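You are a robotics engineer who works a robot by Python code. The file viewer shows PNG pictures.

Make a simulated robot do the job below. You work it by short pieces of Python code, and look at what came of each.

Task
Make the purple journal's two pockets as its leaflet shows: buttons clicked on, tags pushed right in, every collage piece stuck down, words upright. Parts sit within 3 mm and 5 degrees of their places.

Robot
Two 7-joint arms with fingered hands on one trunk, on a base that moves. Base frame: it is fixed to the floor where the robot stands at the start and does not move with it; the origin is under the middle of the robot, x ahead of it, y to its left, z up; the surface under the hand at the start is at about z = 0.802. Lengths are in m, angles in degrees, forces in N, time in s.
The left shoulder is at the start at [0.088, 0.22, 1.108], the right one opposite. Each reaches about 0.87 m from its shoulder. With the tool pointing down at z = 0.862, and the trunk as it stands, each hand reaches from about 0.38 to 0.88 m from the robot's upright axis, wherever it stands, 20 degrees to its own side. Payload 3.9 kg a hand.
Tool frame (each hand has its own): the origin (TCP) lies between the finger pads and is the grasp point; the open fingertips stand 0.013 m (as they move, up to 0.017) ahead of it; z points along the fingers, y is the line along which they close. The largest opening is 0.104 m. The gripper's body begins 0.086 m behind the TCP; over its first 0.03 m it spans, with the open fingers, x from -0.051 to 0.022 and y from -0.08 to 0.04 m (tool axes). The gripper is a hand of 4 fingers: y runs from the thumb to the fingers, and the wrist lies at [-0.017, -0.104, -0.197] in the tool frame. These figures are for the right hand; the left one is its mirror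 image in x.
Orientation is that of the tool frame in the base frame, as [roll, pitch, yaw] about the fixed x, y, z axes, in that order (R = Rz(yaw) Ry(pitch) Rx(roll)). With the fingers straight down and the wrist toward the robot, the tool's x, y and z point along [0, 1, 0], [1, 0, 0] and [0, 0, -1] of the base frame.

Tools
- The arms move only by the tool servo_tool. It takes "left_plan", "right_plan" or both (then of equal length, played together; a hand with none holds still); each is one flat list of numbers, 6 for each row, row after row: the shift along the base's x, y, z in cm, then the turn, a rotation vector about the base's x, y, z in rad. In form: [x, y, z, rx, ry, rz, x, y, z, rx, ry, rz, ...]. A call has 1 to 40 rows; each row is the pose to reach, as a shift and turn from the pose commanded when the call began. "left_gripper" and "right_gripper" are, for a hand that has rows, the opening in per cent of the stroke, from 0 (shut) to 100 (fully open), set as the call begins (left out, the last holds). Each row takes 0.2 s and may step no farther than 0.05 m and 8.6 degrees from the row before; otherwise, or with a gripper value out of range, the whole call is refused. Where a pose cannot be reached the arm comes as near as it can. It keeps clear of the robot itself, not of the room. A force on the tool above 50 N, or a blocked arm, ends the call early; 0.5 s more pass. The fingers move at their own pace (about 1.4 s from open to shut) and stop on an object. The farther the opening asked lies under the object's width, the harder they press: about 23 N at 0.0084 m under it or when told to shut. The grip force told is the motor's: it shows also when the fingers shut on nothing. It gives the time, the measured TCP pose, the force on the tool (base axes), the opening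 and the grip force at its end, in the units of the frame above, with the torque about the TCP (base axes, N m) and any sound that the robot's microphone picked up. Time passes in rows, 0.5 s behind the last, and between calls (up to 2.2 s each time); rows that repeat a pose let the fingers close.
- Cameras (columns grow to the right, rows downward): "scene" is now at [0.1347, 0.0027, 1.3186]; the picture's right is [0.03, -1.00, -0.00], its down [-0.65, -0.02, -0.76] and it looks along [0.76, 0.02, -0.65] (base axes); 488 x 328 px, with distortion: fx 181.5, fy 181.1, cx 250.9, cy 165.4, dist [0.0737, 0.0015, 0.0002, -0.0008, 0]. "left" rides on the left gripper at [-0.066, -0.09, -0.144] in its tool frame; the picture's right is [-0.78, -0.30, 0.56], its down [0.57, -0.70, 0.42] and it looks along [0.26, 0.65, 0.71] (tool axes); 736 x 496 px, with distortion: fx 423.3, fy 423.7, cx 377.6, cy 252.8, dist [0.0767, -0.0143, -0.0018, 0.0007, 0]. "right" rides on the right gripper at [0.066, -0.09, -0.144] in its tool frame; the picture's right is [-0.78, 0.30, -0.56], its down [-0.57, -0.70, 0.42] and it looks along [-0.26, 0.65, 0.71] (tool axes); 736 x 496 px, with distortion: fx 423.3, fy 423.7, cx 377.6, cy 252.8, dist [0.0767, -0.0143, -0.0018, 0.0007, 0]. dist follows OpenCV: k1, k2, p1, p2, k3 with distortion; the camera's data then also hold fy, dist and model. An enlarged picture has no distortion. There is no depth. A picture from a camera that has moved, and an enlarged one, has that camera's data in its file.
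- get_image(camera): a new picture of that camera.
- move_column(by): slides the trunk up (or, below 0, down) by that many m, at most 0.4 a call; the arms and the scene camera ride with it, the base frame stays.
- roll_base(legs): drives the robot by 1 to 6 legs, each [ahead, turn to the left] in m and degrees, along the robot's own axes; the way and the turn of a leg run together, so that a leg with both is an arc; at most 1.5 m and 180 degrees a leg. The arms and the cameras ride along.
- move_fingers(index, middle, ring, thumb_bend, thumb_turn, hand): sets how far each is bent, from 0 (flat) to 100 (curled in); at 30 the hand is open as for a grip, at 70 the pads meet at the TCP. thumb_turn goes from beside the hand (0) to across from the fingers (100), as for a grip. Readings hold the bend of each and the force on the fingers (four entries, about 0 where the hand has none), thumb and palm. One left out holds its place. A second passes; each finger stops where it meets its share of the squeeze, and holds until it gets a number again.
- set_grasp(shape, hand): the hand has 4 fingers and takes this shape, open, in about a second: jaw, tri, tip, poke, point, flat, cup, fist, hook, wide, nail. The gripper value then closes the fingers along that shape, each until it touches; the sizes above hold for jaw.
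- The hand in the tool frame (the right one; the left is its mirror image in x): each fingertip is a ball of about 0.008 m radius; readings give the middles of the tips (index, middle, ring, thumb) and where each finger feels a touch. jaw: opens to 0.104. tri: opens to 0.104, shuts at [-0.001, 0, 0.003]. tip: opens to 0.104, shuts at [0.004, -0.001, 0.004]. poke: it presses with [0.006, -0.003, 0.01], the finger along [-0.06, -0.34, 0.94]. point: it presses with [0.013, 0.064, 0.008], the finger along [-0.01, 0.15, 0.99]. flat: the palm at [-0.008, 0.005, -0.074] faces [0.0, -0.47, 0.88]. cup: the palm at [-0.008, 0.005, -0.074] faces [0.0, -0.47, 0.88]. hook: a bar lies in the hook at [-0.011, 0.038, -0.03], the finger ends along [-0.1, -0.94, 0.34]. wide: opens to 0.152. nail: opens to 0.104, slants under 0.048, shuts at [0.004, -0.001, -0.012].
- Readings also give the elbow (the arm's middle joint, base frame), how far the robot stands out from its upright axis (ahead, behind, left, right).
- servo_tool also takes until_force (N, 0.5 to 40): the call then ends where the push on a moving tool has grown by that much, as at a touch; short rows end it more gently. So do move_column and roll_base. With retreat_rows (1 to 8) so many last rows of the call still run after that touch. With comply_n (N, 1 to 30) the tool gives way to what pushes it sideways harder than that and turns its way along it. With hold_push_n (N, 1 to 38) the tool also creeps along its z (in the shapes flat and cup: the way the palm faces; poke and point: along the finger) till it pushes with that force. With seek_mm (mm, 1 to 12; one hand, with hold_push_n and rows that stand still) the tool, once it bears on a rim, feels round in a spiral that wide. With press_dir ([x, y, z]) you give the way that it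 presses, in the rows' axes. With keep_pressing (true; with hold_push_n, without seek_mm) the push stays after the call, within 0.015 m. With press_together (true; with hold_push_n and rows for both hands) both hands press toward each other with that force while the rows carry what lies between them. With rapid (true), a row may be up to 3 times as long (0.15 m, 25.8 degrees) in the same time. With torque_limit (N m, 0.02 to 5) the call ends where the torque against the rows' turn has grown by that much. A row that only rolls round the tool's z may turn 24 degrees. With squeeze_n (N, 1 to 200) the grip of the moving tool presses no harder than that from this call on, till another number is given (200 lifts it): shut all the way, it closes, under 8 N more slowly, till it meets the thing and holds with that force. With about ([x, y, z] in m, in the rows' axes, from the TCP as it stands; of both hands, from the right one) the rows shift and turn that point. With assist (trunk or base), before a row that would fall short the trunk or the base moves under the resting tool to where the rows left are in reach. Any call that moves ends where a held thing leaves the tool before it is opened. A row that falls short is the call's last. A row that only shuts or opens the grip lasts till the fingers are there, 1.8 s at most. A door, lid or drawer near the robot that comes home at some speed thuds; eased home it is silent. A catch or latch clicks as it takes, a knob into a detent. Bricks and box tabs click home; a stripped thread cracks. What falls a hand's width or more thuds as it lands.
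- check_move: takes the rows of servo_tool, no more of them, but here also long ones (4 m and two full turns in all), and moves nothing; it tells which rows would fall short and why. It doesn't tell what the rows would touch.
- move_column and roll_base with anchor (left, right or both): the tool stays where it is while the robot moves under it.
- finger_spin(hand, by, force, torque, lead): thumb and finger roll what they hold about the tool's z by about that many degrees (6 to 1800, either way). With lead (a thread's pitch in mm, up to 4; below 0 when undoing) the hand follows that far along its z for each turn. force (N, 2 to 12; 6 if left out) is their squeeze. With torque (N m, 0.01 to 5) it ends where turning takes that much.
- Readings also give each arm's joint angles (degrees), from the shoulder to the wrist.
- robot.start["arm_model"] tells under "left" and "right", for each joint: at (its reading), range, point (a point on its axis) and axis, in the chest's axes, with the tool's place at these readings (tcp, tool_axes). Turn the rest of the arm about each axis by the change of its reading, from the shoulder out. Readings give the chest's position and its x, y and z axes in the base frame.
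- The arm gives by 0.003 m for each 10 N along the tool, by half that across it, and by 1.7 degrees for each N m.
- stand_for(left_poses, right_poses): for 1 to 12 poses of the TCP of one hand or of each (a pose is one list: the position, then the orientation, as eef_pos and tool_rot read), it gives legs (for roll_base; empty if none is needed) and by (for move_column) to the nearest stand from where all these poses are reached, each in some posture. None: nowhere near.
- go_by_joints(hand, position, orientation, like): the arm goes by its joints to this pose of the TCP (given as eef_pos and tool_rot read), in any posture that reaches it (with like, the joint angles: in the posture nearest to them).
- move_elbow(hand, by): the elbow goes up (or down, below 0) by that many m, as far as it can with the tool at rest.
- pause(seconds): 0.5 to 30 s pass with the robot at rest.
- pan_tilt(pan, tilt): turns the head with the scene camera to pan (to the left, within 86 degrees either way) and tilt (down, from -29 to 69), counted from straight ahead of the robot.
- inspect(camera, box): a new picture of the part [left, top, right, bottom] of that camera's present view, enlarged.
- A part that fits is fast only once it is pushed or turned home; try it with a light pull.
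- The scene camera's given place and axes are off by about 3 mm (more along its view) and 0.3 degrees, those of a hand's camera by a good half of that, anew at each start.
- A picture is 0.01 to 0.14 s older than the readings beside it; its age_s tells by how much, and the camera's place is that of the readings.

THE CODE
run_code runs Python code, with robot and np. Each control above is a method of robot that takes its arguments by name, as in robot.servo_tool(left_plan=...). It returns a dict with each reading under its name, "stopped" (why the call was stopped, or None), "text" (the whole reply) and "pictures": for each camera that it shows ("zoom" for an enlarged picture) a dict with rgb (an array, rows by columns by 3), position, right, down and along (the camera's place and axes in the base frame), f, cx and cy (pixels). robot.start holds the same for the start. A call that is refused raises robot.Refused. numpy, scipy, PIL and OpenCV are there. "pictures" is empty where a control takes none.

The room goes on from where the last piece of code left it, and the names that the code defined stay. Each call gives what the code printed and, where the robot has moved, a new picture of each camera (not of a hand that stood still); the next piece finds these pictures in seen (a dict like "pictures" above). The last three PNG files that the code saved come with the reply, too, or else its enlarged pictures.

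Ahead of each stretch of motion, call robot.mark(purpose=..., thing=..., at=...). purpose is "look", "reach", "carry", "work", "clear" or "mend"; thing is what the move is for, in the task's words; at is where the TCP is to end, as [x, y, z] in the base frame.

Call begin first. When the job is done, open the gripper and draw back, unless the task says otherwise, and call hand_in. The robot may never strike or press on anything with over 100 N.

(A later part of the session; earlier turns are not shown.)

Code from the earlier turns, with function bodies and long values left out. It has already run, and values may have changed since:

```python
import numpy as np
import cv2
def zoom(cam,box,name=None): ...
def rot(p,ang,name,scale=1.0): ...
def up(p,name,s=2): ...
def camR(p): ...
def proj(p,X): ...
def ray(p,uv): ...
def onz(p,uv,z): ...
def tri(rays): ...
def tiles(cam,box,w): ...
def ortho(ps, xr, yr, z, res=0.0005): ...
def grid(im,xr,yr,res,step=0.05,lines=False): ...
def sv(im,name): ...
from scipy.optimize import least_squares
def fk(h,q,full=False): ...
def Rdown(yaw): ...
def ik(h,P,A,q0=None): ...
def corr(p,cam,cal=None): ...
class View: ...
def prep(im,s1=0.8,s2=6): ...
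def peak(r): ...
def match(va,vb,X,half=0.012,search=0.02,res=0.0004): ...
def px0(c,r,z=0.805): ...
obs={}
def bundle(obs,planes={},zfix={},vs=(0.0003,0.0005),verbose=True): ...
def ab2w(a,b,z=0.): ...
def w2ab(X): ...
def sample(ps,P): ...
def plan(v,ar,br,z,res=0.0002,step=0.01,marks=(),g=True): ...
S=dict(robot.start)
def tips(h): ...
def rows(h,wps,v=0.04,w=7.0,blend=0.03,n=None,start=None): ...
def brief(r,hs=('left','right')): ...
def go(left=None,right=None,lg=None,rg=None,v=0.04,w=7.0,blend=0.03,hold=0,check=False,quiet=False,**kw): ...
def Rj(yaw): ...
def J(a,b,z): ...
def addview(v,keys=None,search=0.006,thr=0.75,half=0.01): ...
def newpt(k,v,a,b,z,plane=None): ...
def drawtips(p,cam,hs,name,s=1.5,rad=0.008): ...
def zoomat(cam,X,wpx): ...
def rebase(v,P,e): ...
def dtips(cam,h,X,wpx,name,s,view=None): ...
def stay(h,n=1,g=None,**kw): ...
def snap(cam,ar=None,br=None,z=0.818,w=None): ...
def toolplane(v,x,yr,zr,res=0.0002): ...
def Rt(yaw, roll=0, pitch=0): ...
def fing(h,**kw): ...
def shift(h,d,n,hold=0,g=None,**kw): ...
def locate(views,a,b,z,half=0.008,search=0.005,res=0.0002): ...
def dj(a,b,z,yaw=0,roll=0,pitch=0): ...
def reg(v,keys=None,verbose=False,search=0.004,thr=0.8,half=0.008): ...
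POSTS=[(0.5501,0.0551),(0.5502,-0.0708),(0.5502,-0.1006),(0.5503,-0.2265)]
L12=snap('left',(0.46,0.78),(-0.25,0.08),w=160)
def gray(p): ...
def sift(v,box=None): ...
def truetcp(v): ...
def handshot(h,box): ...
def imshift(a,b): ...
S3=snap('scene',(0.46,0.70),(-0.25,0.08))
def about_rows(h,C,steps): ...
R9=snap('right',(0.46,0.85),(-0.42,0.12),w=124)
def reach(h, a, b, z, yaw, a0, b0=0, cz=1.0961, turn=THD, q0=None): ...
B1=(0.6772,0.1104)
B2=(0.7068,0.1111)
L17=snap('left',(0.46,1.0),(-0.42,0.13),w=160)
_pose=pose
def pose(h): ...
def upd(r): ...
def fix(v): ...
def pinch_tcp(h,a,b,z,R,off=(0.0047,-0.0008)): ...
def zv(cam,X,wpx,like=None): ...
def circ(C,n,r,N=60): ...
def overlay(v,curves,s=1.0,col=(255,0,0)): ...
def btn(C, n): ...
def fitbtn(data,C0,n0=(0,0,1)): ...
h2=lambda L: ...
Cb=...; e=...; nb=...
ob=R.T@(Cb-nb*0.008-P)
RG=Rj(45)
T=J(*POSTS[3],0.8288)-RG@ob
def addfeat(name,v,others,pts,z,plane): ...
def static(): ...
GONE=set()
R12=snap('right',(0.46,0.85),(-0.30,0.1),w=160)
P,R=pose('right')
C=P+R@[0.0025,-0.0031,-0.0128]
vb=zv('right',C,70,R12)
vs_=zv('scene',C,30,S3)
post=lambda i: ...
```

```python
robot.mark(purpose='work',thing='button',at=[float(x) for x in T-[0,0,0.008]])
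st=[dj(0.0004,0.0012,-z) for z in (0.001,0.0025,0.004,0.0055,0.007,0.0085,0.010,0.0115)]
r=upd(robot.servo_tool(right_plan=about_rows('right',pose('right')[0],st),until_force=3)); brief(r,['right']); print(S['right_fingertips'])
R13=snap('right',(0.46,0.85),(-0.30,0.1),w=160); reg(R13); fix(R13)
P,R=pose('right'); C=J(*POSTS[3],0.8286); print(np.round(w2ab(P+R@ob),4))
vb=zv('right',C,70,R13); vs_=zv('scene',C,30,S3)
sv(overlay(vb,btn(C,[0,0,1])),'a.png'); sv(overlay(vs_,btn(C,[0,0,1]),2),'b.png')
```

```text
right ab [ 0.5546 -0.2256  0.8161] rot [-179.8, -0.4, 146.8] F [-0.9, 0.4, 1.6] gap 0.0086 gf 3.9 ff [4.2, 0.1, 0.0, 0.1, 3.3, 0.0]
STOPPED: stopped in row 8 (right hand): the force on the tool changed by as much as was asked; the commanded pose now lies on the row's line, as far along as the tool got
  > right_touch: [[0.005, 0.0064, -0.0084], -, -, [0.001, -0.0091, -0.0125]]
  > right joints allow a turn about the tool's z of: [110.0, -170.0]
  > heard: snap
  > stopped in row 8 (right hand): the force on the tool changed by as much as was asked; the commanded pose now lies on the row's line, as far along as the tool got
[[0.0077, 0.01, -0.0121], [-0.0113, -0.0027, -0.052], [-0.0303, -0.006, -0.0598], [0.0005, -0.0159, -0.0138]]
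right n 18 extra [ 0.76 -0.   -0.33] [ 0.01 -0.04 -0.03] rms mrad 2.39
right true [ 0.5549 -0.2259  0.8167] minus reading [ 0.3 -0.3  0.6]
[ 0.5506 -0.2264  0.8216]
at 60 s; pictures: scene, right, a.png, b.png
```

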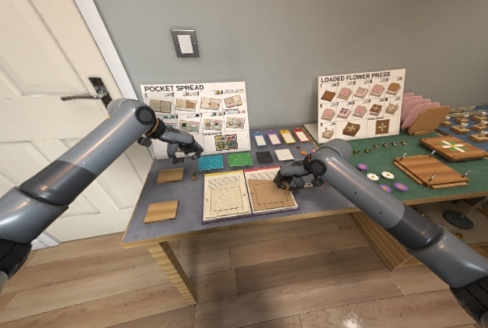

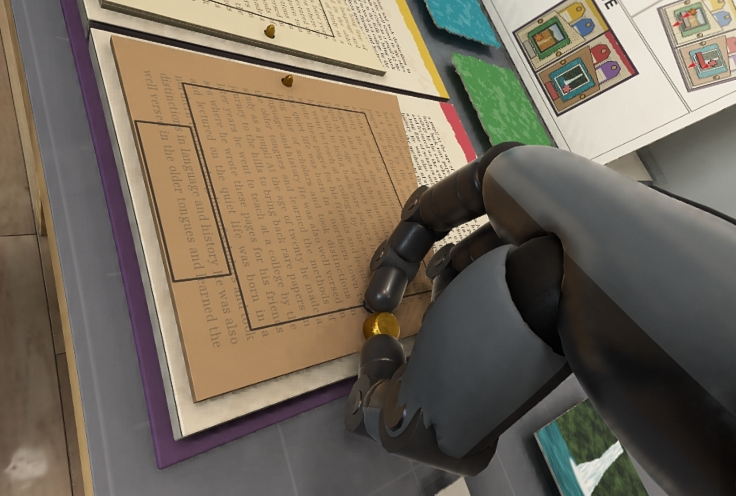

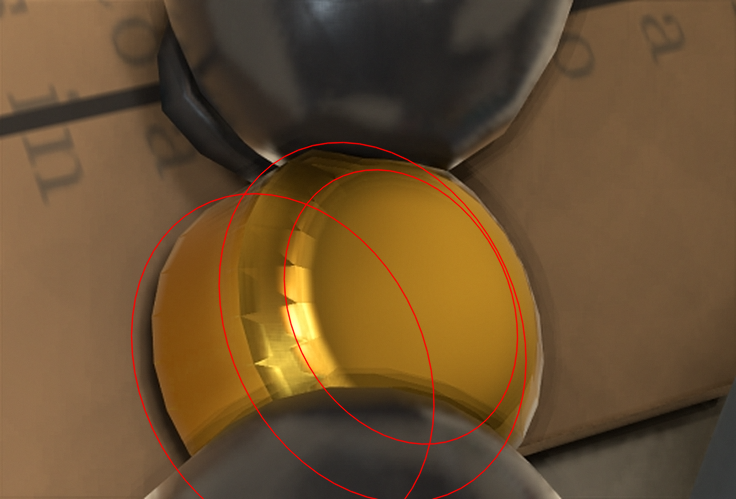

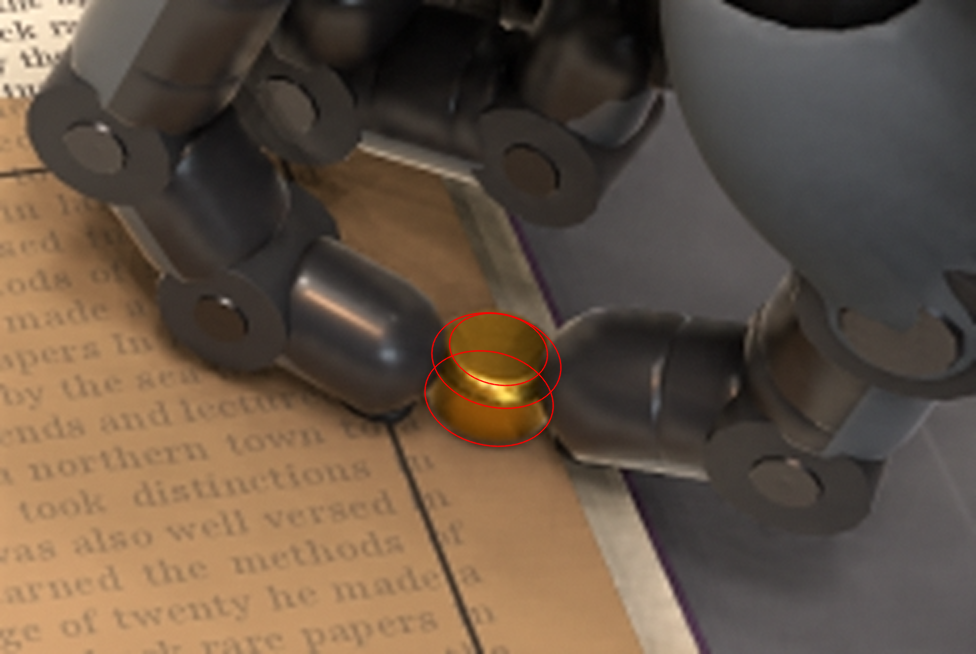

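```python
r=shift('right',[0,0,0.003],2,hold=1); print(S.get('right_mean force'))
vs_=zv('scene',C,30,S3); sv(overlay(vs_,btn(C,[0,0,1]),2),'b.png')
```

```text
right ab [ 0.5543 -0.2266  0.817 ] rot [-179.7, -0.4, 146.8] F [-1.2, 0.9, -1.8] gap 0.0085 gf 3.3 ff [3.1, 0.0, 0.1, 0.0, 2.4, 0.0]
  > right_touch: [[0.0044, 0.004, -0.0097], -, -, [0.0014, -0.0082, -0.0119]]
  > right joints allow a turn about the tool's z of: [120.0, -170.0]
[-0.43, -0.11, 0.19]
at 60 s; pictures: scene, b.png
```

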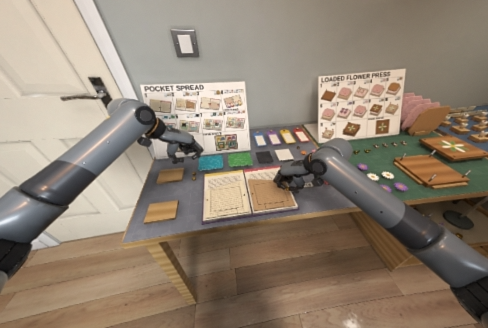

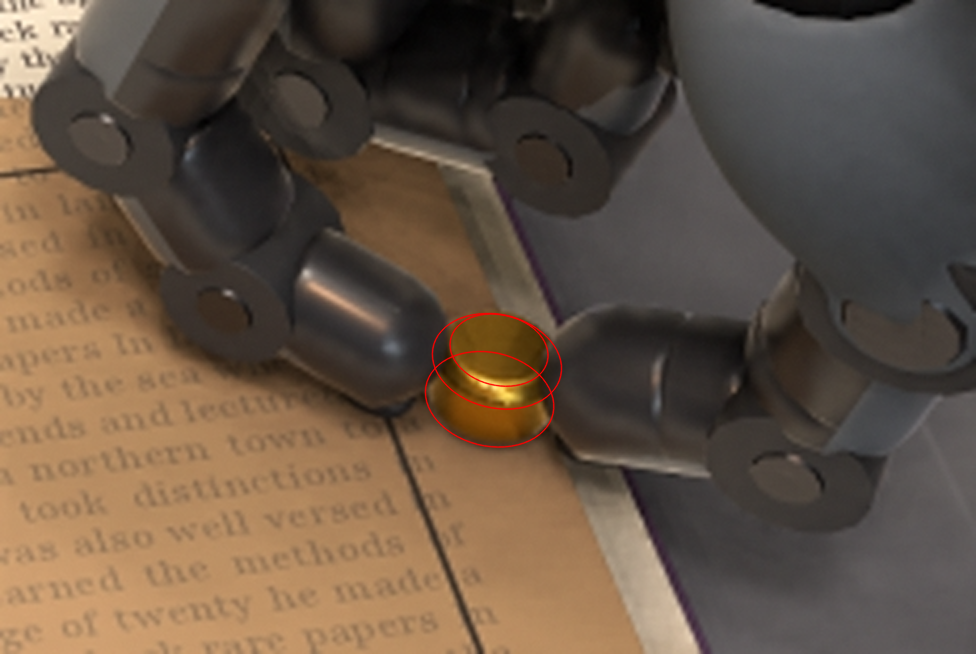

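```python
P,R=pose('right')
robot.mark(purpose='clear',thing='button',at=[float(x) for x in J(0.66,-0.37,0.89)])
r=stay('right',2,g=24)
RL=Rj(-51); GL=pinch_tcp('left',*B1,0.8135,RL,(0.0038,-0.0015))
robot.mark(purpose='reach',thing='button',at=[float(x) for x in GL-[0,0,0.016]])
r=go(right=[(P+[0,0,0.035],None),(J(0.66,-0.37,0.89),Rj(20))],left=[(GL+[0,0,0.03],RL),(GL,RL)],v=0.035,lg=21,hold=1)
L18=snap('left',(0.46,0.85),(-0.2,0.13),w=160); reg(L18); fix(L18); print(S['left_fingertips'])
P,R=pose('left')
mk=[w2ab(P+R@[x,y,0]) for x,y in ((-0.0038,-0.0015),(-0.001,0.042),(-0.019,0.042),(-0.019,0.03),(-0.001,0.02))]
sv(np.hstack([plan(v,(0.65,0.74),(0.05,0.13),0.8135,0.00015,0.01,marks=mk) for v in (L17,L18)]),'a.png')
```

```text
right ab [ 0.5543 -0.2269  0.8186] rot [-179.7, -0.4, 146.8] F [-0.1, 0.5, -0.5] gap 0.0255 gf 0.1 ff [0.0, 0.0, 0.1, 0.0, 0.0, 0.1]
  > right joints allow a turn about the tool's z of: [120.0, -170.0]
left ab [0.6803 0.113  0.814 ] rot [-179.8, 0.2, 50.8] F [0.0, -1.4, -0.6] gap 0.0216 gf 0.0 ff [0.0, 0.0, 0.0, 0.0, 0.0, 0.0]
right ab [ 0.6616 -0.369   0.8909] rot [179.7, 0.1, 121.7] F [0.2, -1.4, 0.3] gap 0.0255 gf 0.0 ff [0.0, 0.0, 0.0, 0.0, 0.0, 0.0]
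  > left joints allow a turn about the tool's z of: [80.0, -180.0]
  > right joints allow a turn about the tool's z of: [120.0, -40.0]
left n 7 extra [-0.16 -2.1   1.09] [ 0.01 -0.05  0.11] rms mrad 0.16
left true [0.6813 0.1108 0.8143] minus reading [ 1.  -2.2  0.3]
[[-0.0085, 0.0176, -0.0119], [0.0112, -0.0031, -0.0465], [0.0301, -0.0069, -0.0538], [-0.0009, -0.0204, -0.0128]]
at 64 s; pictures: scene, right, left, a.png
```

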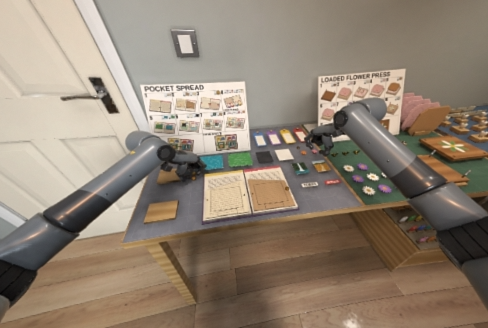

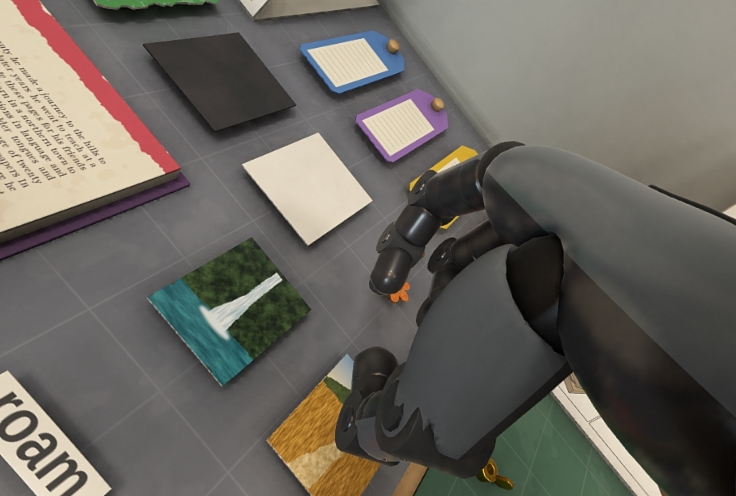

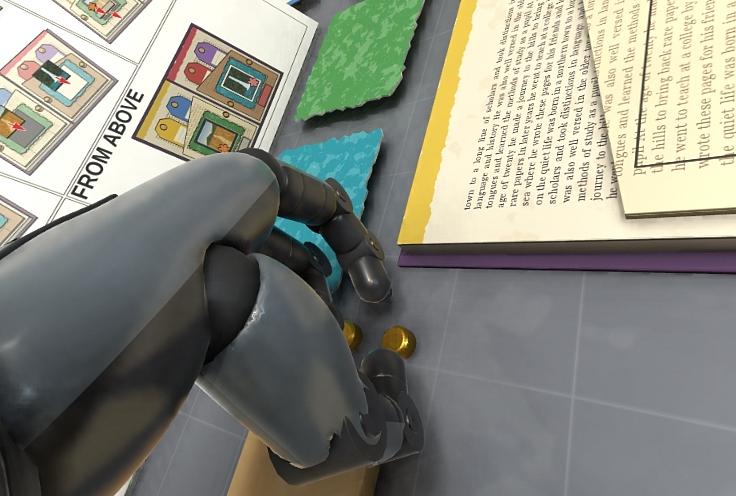

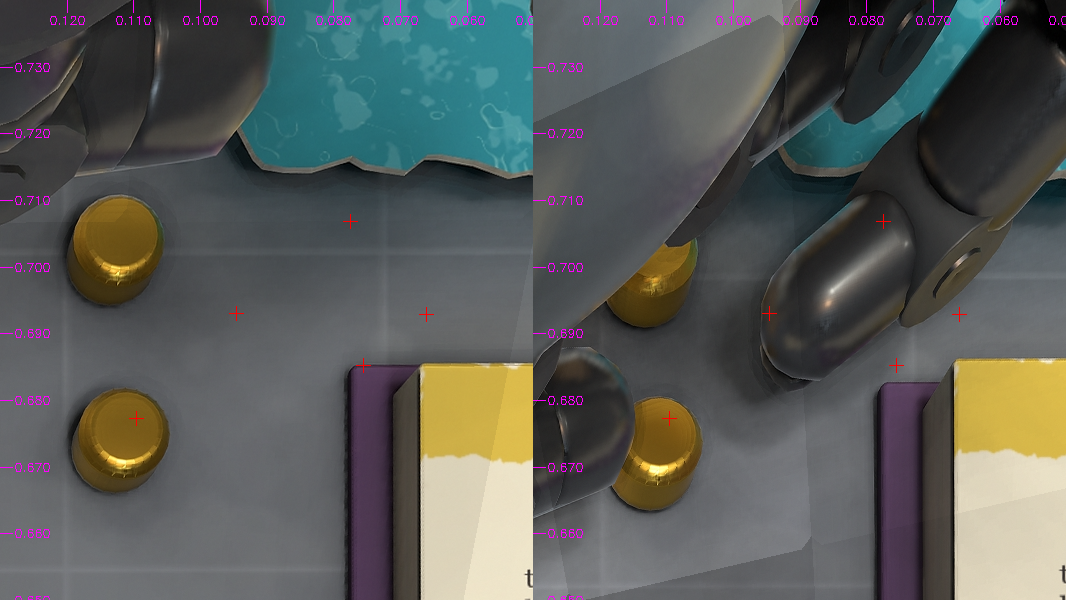

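```python
st=[dj(-0.0003,0.0006,-z) for z in (0.005,0.010,0.013,0.015,0.0165,0.018,0.0195)]
r=upd(robot.servo_tool(left_plan=about_rows('left',pose('left')[0],st),until_force=1.5)); brief(r,['left'])
sv(dtips('left','left',tips('left')[[0,3]].mean(0),200,None,1.0),'a.png')
```

```text
left ab [0.6808 0.112  0.7975] rot [-179.8, 0.2, 50.8] F [-0.7, -0.4, 0.1] gap 0.0219 gf 0.0 ff [0.8, 0.0, 0.0, 0.0, 0.1, 0.0]
STOPPED: stopped in row 7 (left hand): the force on the tool changed by as much as was asked; the commanded pose now lies on the row's line, as far along as the tool got
  > left_touch: [[-0.0085, 0.018, -0.0035], -, -, -]
  > left joints allow a turn about the tool's z of: [80.0, -120.0]
  > stopped in row 7 (left hand): the force on the tool changed by as much as was asked; the commanded pose now lies on the row's line, as far along as the tool got
at 66 s; pictures: scene, left, a.png
```

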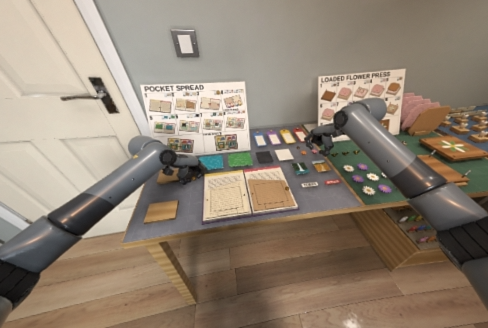

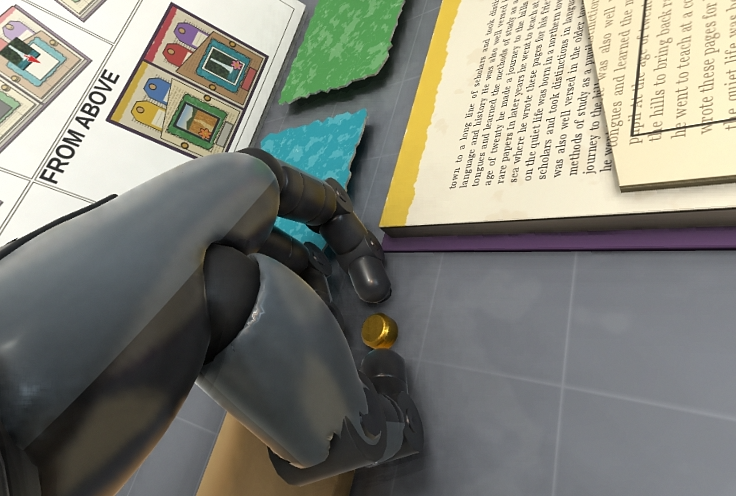

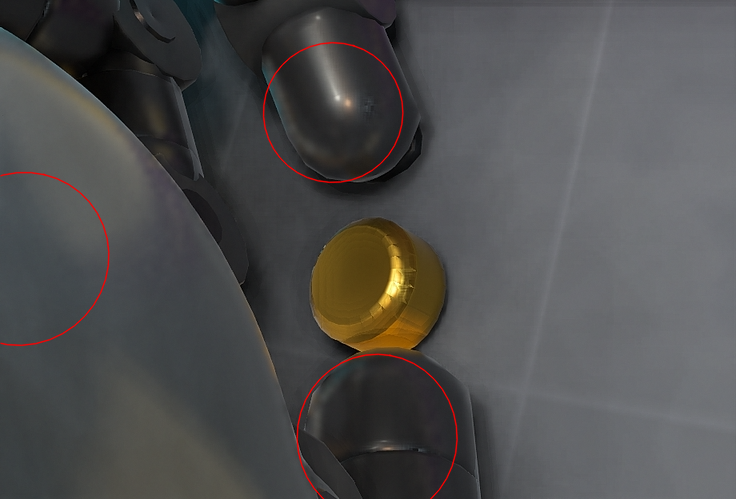

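```python
r=stay('left',1,g=0,squeeze_n=5); print(S['left_fingertips'],S['t'])
robot.mark(purpose='carry',thing='button',at=[float(x) for x in J(*POSTS[0],0.817)])
P,R=pose('left'); RL=Rj(-35); ob=np.array([-0.003,-0.002,-0.0048]); T=J(*POSTS[0],0.8295)-RL@ob
if max(S['left_finger forces'])>1.5:
    r=go(left=[(P+[0,0,0.04],None),(T+[0,0,0.014],RL),(T,RL)],v=0.025,blend=0.012,hold=1); print(S['left_fingertips'])
    L19=snap('left',(0.46,0.85),(-0.2,0.13),w=160); reg(L19); fix(L19)
    P,R=pose('left'); C=P+R@(ob+[0,0,-0.008])
    vb=zv('left',C,80,L19); vs_=zv('scene',C,30,S3)
    sv(overlay(vb,btn(C,[0,0,1])+post(0)),'a.png'); sv(overlay(vs_,btn(C,[0,0,1])+post(0),2),'b.png')
    print(np.round(w2ab(P+R@ob),4),POSTS[0])
```

```text
left ab [0.6809 0.1121 0.797 ] rot [-179.8, 0.2, 50.8] F [-0.7, 0.2, -0.6] gap 0.0113 gf 4.0 ff [1.8, 0.0, 0.1, 0.0, 1.8, 0.0]
  > left_touch: [[-0.0044, 0.0047, -0.0107], -, -, [-0.0011, -0.0091, -0.0128]]
  > left joints allow a turn about the tool's z of: [80.0, -120.0]
[[-0.0075, 0.0103, -0.0131], [0.0115, -0.0025, -0.0486], [0.0294, -0.0068, -0.0557], [-0.0001, -0.016, -0.0144]] 67.3
left ab [0.5535 0.0566 0.8255] rot [179.7, -0.3, 67.0] F [0.0, 0.4, -0.1] gap 0.0061 gf 5.3 ff [4.8, 0.0, 0.0, 0.0, 5.1, 0.0]
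  > left_touch: [[-0.0036, 0.0041, -0.008], -, -, [-0.0004, -0.0089, -0.0115]]
  > left joints allow a turn about the tool's z of: [210.0, -70.0]
[[-0.0081, 0.01, -0.0112], [0.011, -0.0028, -0.0554], [0.0303, -0.0044, -0.0633], [-0.0009, -0.015, -0.0124]]
left n 12 extra [ 0.16 -1.74  0.72] [-0.06  0.06 -0.01] rms mrad 0.43
left true [0.5541 0.055  0.8255] minus reading [ 0.6 -1.6 -0. ]
[0.5507 0.0537 0.8303] (0.5501, 0.0551)
at 70 s; pictures: scene, left, a.png, b.png
```

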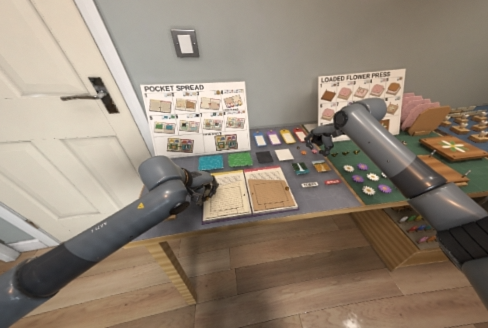

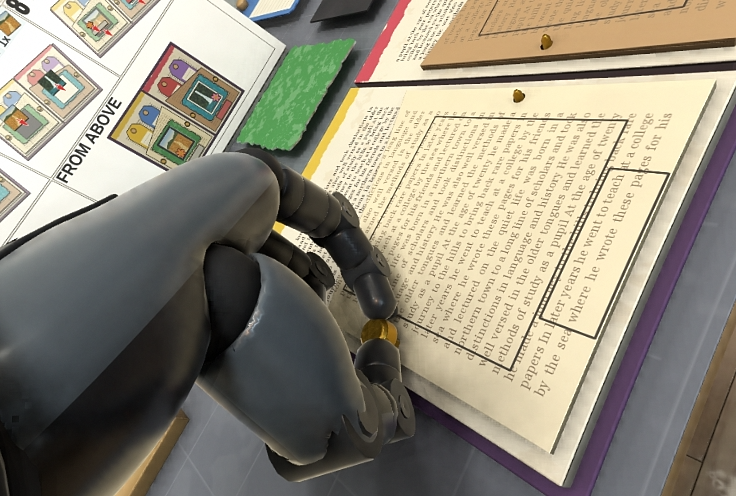

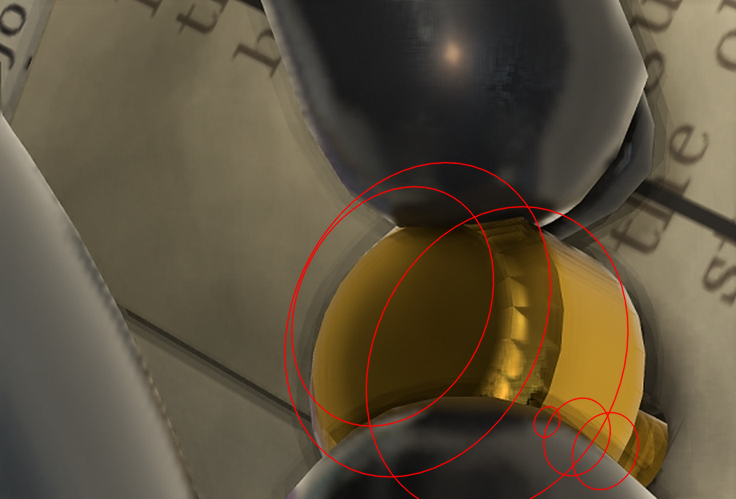

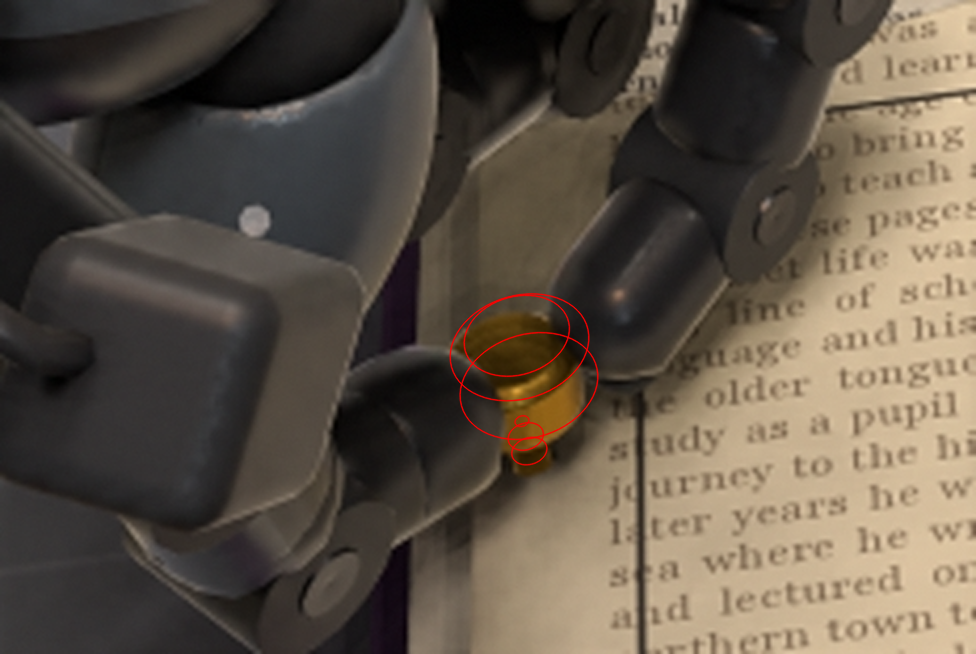

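```python
Cb,nb,e=fitbtn([(vb,1,{0:[(497,290),(492,345),(470,390),(480,250)],1:[(561,310),(556,360),(540,400),(548,255),(313,370),(325,320)],2:[(643,340),(645,380),(635,420),(625,290),(590,255)]}),
 (vs_,0.5,{2:h2([(585,390),(575,415),(550,433)]),0:h2([(470,330),(500,314),(535,313)])})],C)
print('tool',np.round(R.T@(Cb-P),4),'tilt',np.round(np.degrees(w2ab(nb)),1),e,'bottom',np.round(w2ab(Cb-nb*0.008),4))
sv(overlay(vb,btn(Cb,nb)+post(0)),'a.png'); sv(overlay(vs_,btn(Cb,nb)+post(0),2),'b.png')
```

```text
tool [-0.0032 -0.0041 -0.0133] tilt [ 6.5 -0.5 56.9] 0.13652012878943967 bottom [0.5479 0.0548 0.8308]
at 70 s; pictures: a.png, b.png
```

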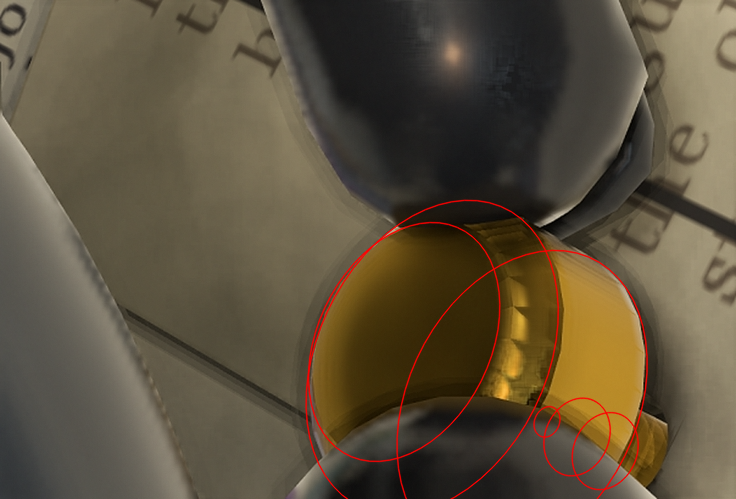

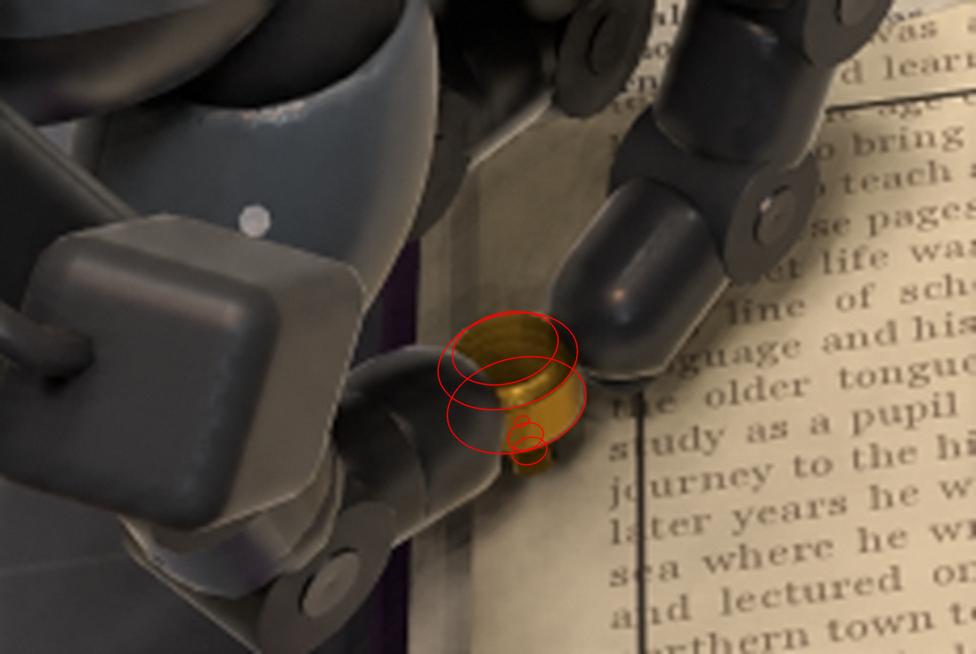

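```python
robot.mark(purpose='work',thing='button',at=[float(x) for x in T-[0,0,0.008]])
st=[dj(0.0012,0.0002,-z,0,0,p) for z,p in ((0.0005,-2.5),(0.002,-4.5),(0.0035,-4.5),(0.005,-4.5),(0.0065,-4.5),(0.008,-4.5),(0.0095,-4.5),(0.011,-4.5),(0.0125,-4.5))]
r=upd(robot.servo_tool(left_plan=about_rows('left',J(0.549,0.0549,0.8295),st),until_force=3)); brief(r,['left']); print(S['left_fingertips'])
L20=snap('left',(0.46,0.85),(-0.2,0.13),w=160); reg(L20); fix(L20)
C=J(*POSTS[0],0.8288)
vb=zv('left',C,80,L20); vs_=zv('scene',C,30,S3)
sv(overlay(vb,btn(C,[0,0,1])),'a.png'); sv(overlay(vs_,btn(C,[0,0,1]),2),'b.png')
```

```text
left ab [0.5556 0.056  0.8174] rot [176.2, -2.8, 67.0] F [0.9, 0.0, -0.9] gap 0.0067 gf 5.1 ff [5.8, 0.0, 0.0, 0.1, 5.3, 0.0]
STOPPED: stopped in row 9 (left hand): the force on the tool changed by as much as was asked; the commanded pose now lies on the row's line, as far along as the tool got
  > left_touch: [[-0.0038, 0.0039, -0.0084], -, -, [-0.0017, -0.0088, -0.0099]]
  > left joints allow a turn about the tool's z of: [220.0, -70.0]
  > heard: snap
  > stopped in row 9 (left hand): the force on the tool changed by as much as was asked; the commanded pose now lies on the row's line, as far along as the tool got
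[[-0.0081, 0.01, -0.0112], [0.011, -0.0028, -0.0554], [0.0303, -0.0044, -0.0633], [-0.0008, -0.0147, -0.0132]]
left n 13 extra [ 0.46 -0.92 -0.39] [-0.06 -0.07 -0.04] rms mrad 0.42
left true [0.5553 0.0553 0.8178] minus reading [-0.3 -0.7  0.4]
at 72 s; pictures: scene, left, a.png, b.png
```

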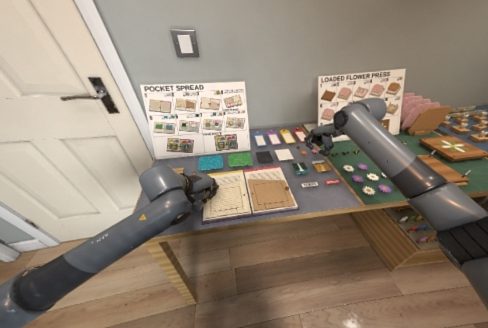

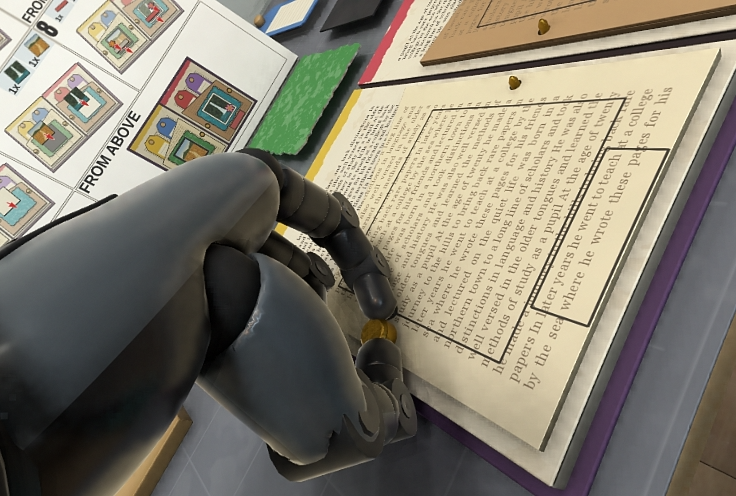

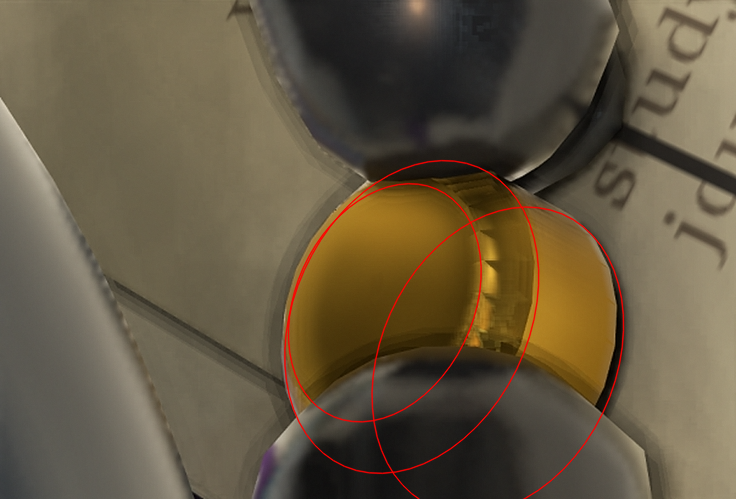

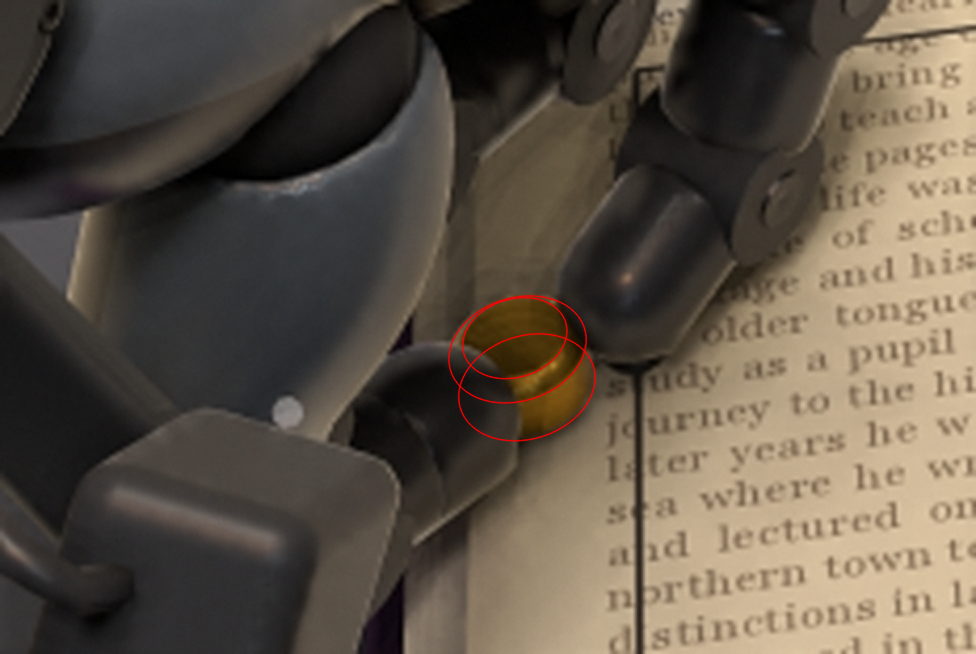

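```python
def pulltest(h,i,vlike):
    C=J(*POSTS[i],0.8288); a=zoomat('scene',C,30)
    r=shift(h,[0,0,0.0025],2,hold=1); b=zoomat('scene',C,30)
    return np.hstack([overlay(View('scene',[x]),btn(C,[0,0,1]),1.4) for x in (a,b)])
sv(pulltest('left',0,L20),'a.png')
pulled=S['left_wrist_force'][2]<-1.0
print(pulled)
```

```text
left ab [0.5549 0.0582 0.8186] rot [176.1, -2.9, 67.1] F [0.3, -1.6, -2.2] gap 0.0067 gf 5.4 ff [5.0, 0.1, 0.0, 0.0, 3.6, 0.0]
  > left_touch: [[-0.0039, 0.0032, -0.0083], -, -, [-0.0012, -0.0088, -0.0116]]
  > left joints allow a turn about the tool's z of: [220.0, -70.0]
True
at 73 s; pictures: scene, a.png
```

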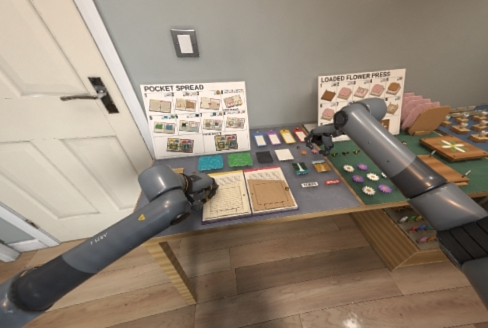

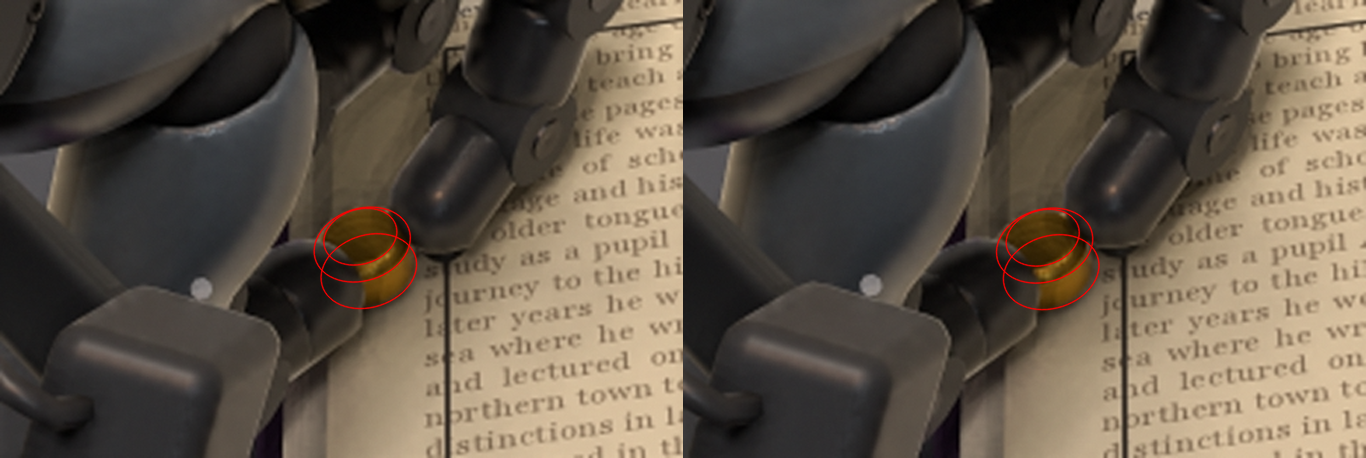

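```python
P,R=pose('left')
robot.mark(purpose='clear',thing='button',at=[float(x) for x in P+[0,0,0.03]])
r=stay('left',2,g=21)
RL=Rj(10); GL=pinch_tcp('left',*B2,0.8135,RL,(0.0038,-0.0015))
robot.mark(purpose='reach',thing='button',at=[float(x) for x in GL-[0,0,0.016]])
r=go(left=[(P+[0,0,0.03],None),(GL+[0,0,0.03],RL),(GL,RL)],v=0.035,blend=0.02,hold=1)
L21=snap('left',(0.66,0.85),(-0.2,0.13),w=160); reg(L21); fix(L21); print(S['left_fingertips'])
P,R=pose('left')
mk=[w2ab(P+R@[x,y,0]) for x,y in ((-0.0038,-0.0015),(-0.001,0.042),(-0.019,0.042),(-0.019,0.03),(-0.001,0.02))]
print(np.round(mk[0],4),B2)
sv(np.hstack([plan(v,(0.67,0.76),(0.06,0.14),0.8106,0.00015,0.01,marks=mk) for v in (L17,L21)]),'a.png')
```

```text
left ab [0.5543 0.0589 0.82  ] rot [176.1, -2.8, 67.1] F [0.3, 0.4, -0.5] gap 0.0222 gf 0.2 ff [0.0, 0.0, 0.0, 0.0, 0.0, 0.0]
  > left joints allow a turn about the tool's z of: [220.0, -70.0]
left ab [0.7081 0.1127 0.8133] rot [-179.8, -0.1, 111.6] F [0.7, 0.1, -0.3] gap 0.0222 gf 0.1 ff [0.0, 0.1, 0.0, 0.0, 0.0, 0.0]
  > left joints allow a turn about the tool's z of: [120.0, -70.0]
left n 4 extra [0.63 0.21 0.28] [-0.15 -0.22 -0.19] rms mrad 0.67
left true [0.7077 0.113  0.8128] minus reading [-0.4  0.3 -0.5]
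[[-0.0095, 0.018, -0.0116], [0.011, -0.0032, -0.0455], [0.0301, -0.0073, -0.0543], [-0.0008, -0.0201, -0.0123]]
[0.7069 0.109  0.8128] (0.7068, 0.1111)
at 78 s; pictures: scene, left, a.png
```

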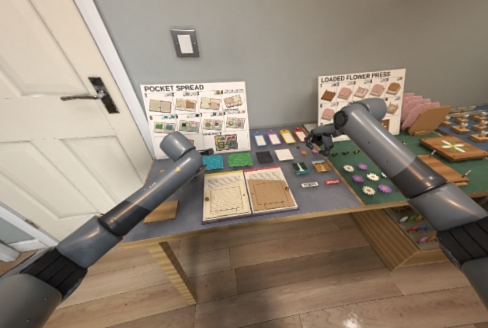

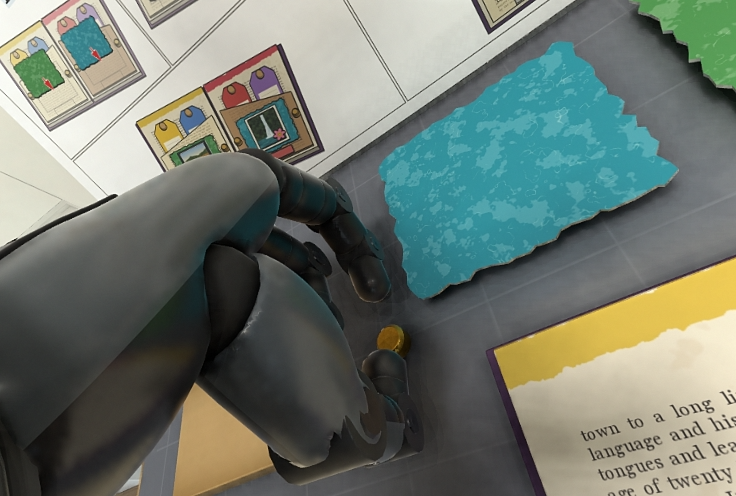

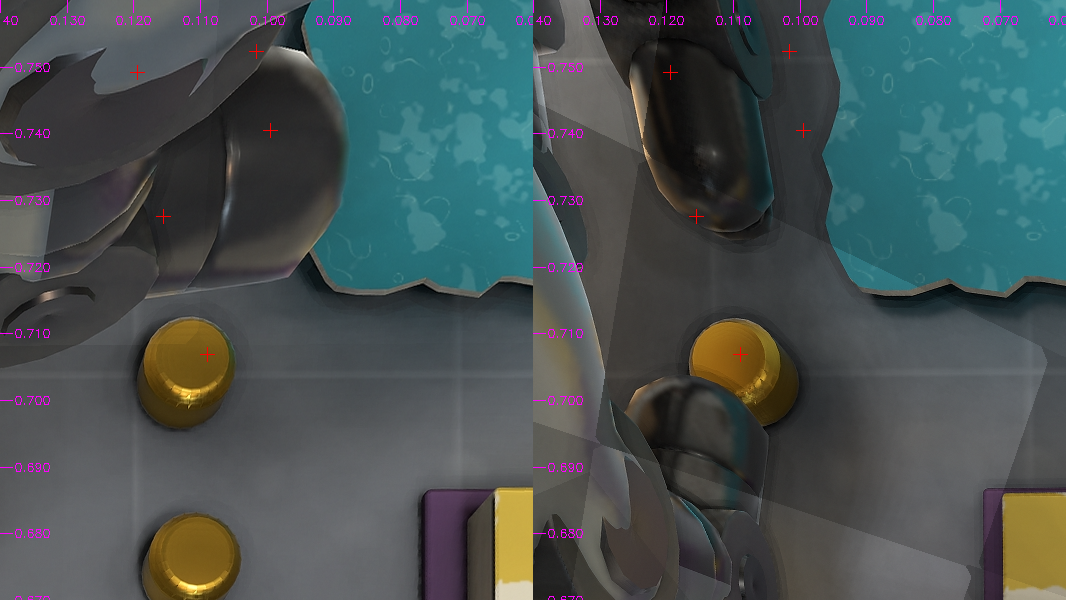

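```python
st=[dj(-0.0003,0.0017,-z) for z in (0.005,0.010,0.013,0.0145,0.016,0.0175,0.019)]
r=upd(robot.servo_tool(left_plan=about_rows('left',pose('left')[0],st),until_force=1.5)); brief(r,['left'])
r=stay('left',1,g=0,squeeze_n=3.5); print(S['left_fingertips'],S['t'])
robot.mark(purpose='carry',thing='button',at=[float(x) for x in J(*POSTS[1],0.817)])
P,R=pose('left'); RL=Rj(10); ob=np.array([-0.003,-0.003,-0.0045]); T=J(*POSTS[1],0.8295)-RL@ob
if max(S['left_finger forces'])>1.0:
    r=go(left=[(P+[0,0,0.042],None),(T+[0,0,0.016],RL),(T,RL)],v=0.03,blend=0.012,hold=1); print(S['left_fingertips'])
    L22=snap('left',(0.46,0.85),(-0.3,0.05),w=160); reg(L22); fix(L22)
    P,R=pose('left'); C=P+R@(ob+[0,0,-0.008])
    vb=zv('left',C,80,L22); vs_=zv('scene',C,30,S3)
    sv(overlay(vb,btn(C,[0,0,1])+post(1)),'a.png'); sv(overlay(vs_,btn(C,[0,0,1])+post(1),2),'b.png')
    print(np.round(w2ab(P+R@ob),4),POSTS[1])
```

```text
left ab [0.7067 0.1134 0.7987] rot [-179.9, -0.1, 111.5] F [-0.7, -0.2, 0.2] gap 0.0223 gf 0.0 ff [0.0, 0.0, 0.0, 0.0, 0.7, 0.0]
STOPPED: stopped in row 7 (left hand): the force on the tool changed by as much as was asked; the commanded pose now lies on the row's line, as far along as the tool got
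  > left_touch: [-, -, -, [-0.006, -0.0146, -0.0042]]
  > left joints allow a turn about the tool's z of: [120.0, -100.0]
  > stopped in row 7 (left hand): the force on the tool changed by as much as was asked; the commanded pose now lies on the row's line, as far along as the tool got
left ab [0.7068 0.1134 0.7988] rot [-179.9, -0.1, 111.5] F [0.4, -0.8, 2.0] gap 0.0112 gf 0.9 ff [1.2, 0.0, 0.0, 0.0, 1.6, 0.0]
  > left_touch: [[-0.0056, 0.005, -0.0101], -, -, [-0.0032, -0.009, -0.0096]]
  > left joints allow a turn about the tool's z of: [120.0, -100.0]
[[-0.0084, 0.0101, -0.0104], [0.011, -0.0032, -0.0455], [0.0301, -0.0073, -0.0543], [-0.001, -0.0148, -0.0136]] 80.1
left ab [ 0.5526 -0.0657  0.8249] rot [180.0, 0.0, 111.9] F [-0.6, 0.3, -0.6] gap 0.007 gf 3.4 ff [2.7, 0.0, 0.0, 0.0, 2.6, 0.1]
  > left_touch: [[-0.0041, 0.0039, -0.0092], -, -, [-0.0008, -0.008, -0.0128]]
  > left joints allow a turn about the tool's z of: [260.0, -20.0]
[[-0.0083, 0.0092, -0.0109], [0.011, -0.0027, -0.0522], [0.0307, -0.0066, -0.0604], [0.001, -0.0153, -0.0138]]
left n 10 extra [ 0.03 -1.49 -1.45] [-0.13 -0.14 -0.12] rms mrad 1.06
left true [ 0.5526 -0.0665  0.8266] minus reading [-0.  -0.8  1.7]
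[ 0.5502 -0.07    0.8311] (0.5502, -0.0708)
at 83 s; pictures: scene, left, a.png, b.png
```

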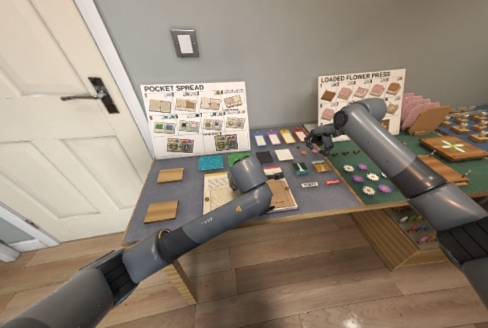

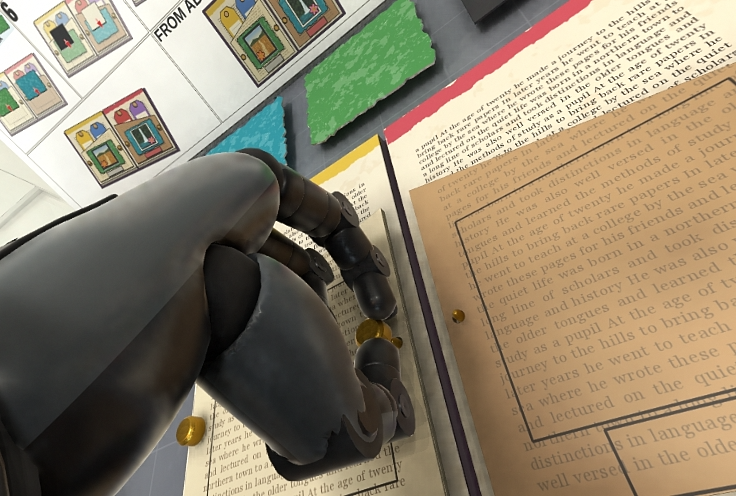

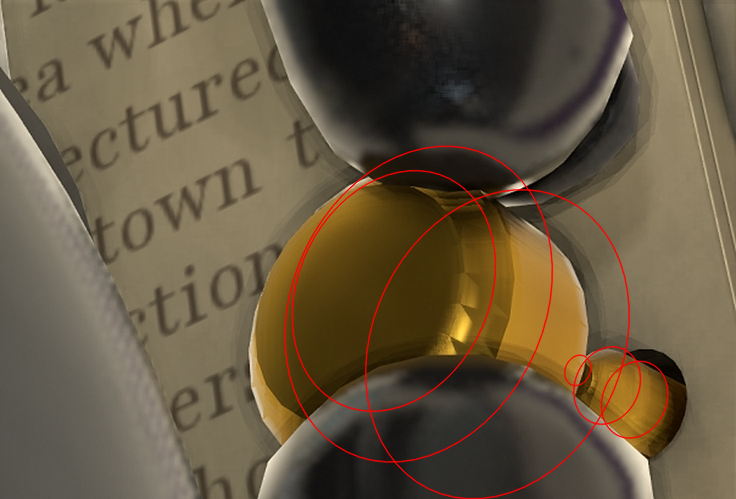

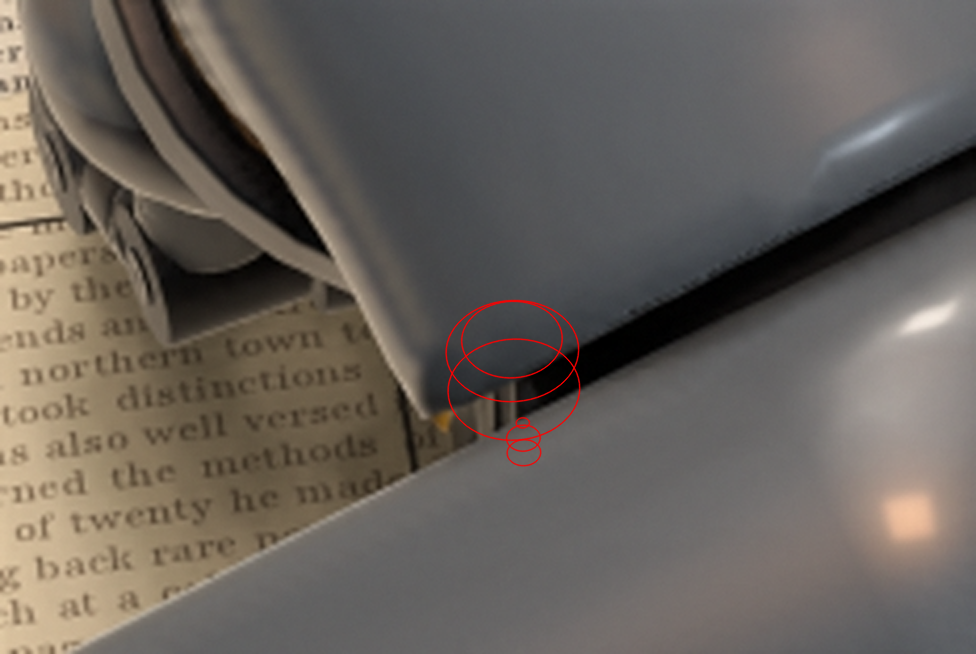

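```python
def fitbtn2(v,groups,h,ztop=-0.0118,sz=0.001):
    P,R=pose(h)
    def f(x):
        n=np.array([x[3],x[4],1.]); n/=np.linalg.norm(n); cs=[circ(x[:3],n,0.0052,600),circ(x[:3]-n*0.0018,n,0.007,600),circ(x[:3]-n*0.008,n,0.007,600)]; r=[]
        q=v.ps[0]; sc=np.linalg.norm(x[:3]-q['position'])/q['f']*1000
        for ci,pts in groups.items():
            u=proj(q,cs[ci])
            for p in pts:
                d=np.linalg.norm(u-p,axis=1); i=min(d.argmin(),598); t=u[i+1]-u[i]; t/=np.linalg.norm(t)
                r.append(sc*(t[0]*(p[1]-u[i,1])-t[1]*(p[0]-u[i,0]))/0.15)
        return np.r_[r,((R.T@(x[:3]-P))[2]-ztop)/sz,x[3:]/0.2]
    s=least_squares(f,np.r_[P+R@[0,-0.003,ztop],0,0],x_scale=[1e-3]*3+[0.1]*2); n=np.array([s.x[3],s.x[4],1.]);n/=np.linalg.norm(n); C=s.x[:3]
    print('tool',np.round(R.T@(C-P),4),'tilt',np.round(np.degrees(w2ab(n))[:2],1),'bottom',np.round(w2ab(C-n*0.008),4),'rms',np.round(np.sqrt((s.fun**2).mean()),2)); return C,n
Cb,nb=fitbtn2(vb,{0:[(462,280),(455,325),(440,350),(452,235),(425,200)],1:[(512,270),(508,320),(498,350),(503,225),(250,350),(262,295),(258,405)],2:[(586,320),(580,280),(555,235),(587,360)]},'left')
sv(overlay(vb,btn(Cb,nb)+post(1)),'a.png')
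```

```text
tool [-0.0005 -0.0015 -0.011 ] tilt [ 1.3 -1.6] bottom [ 0.551  -0.067   0.8296] rms 0.8
at 83 s; pictures: a.png
```

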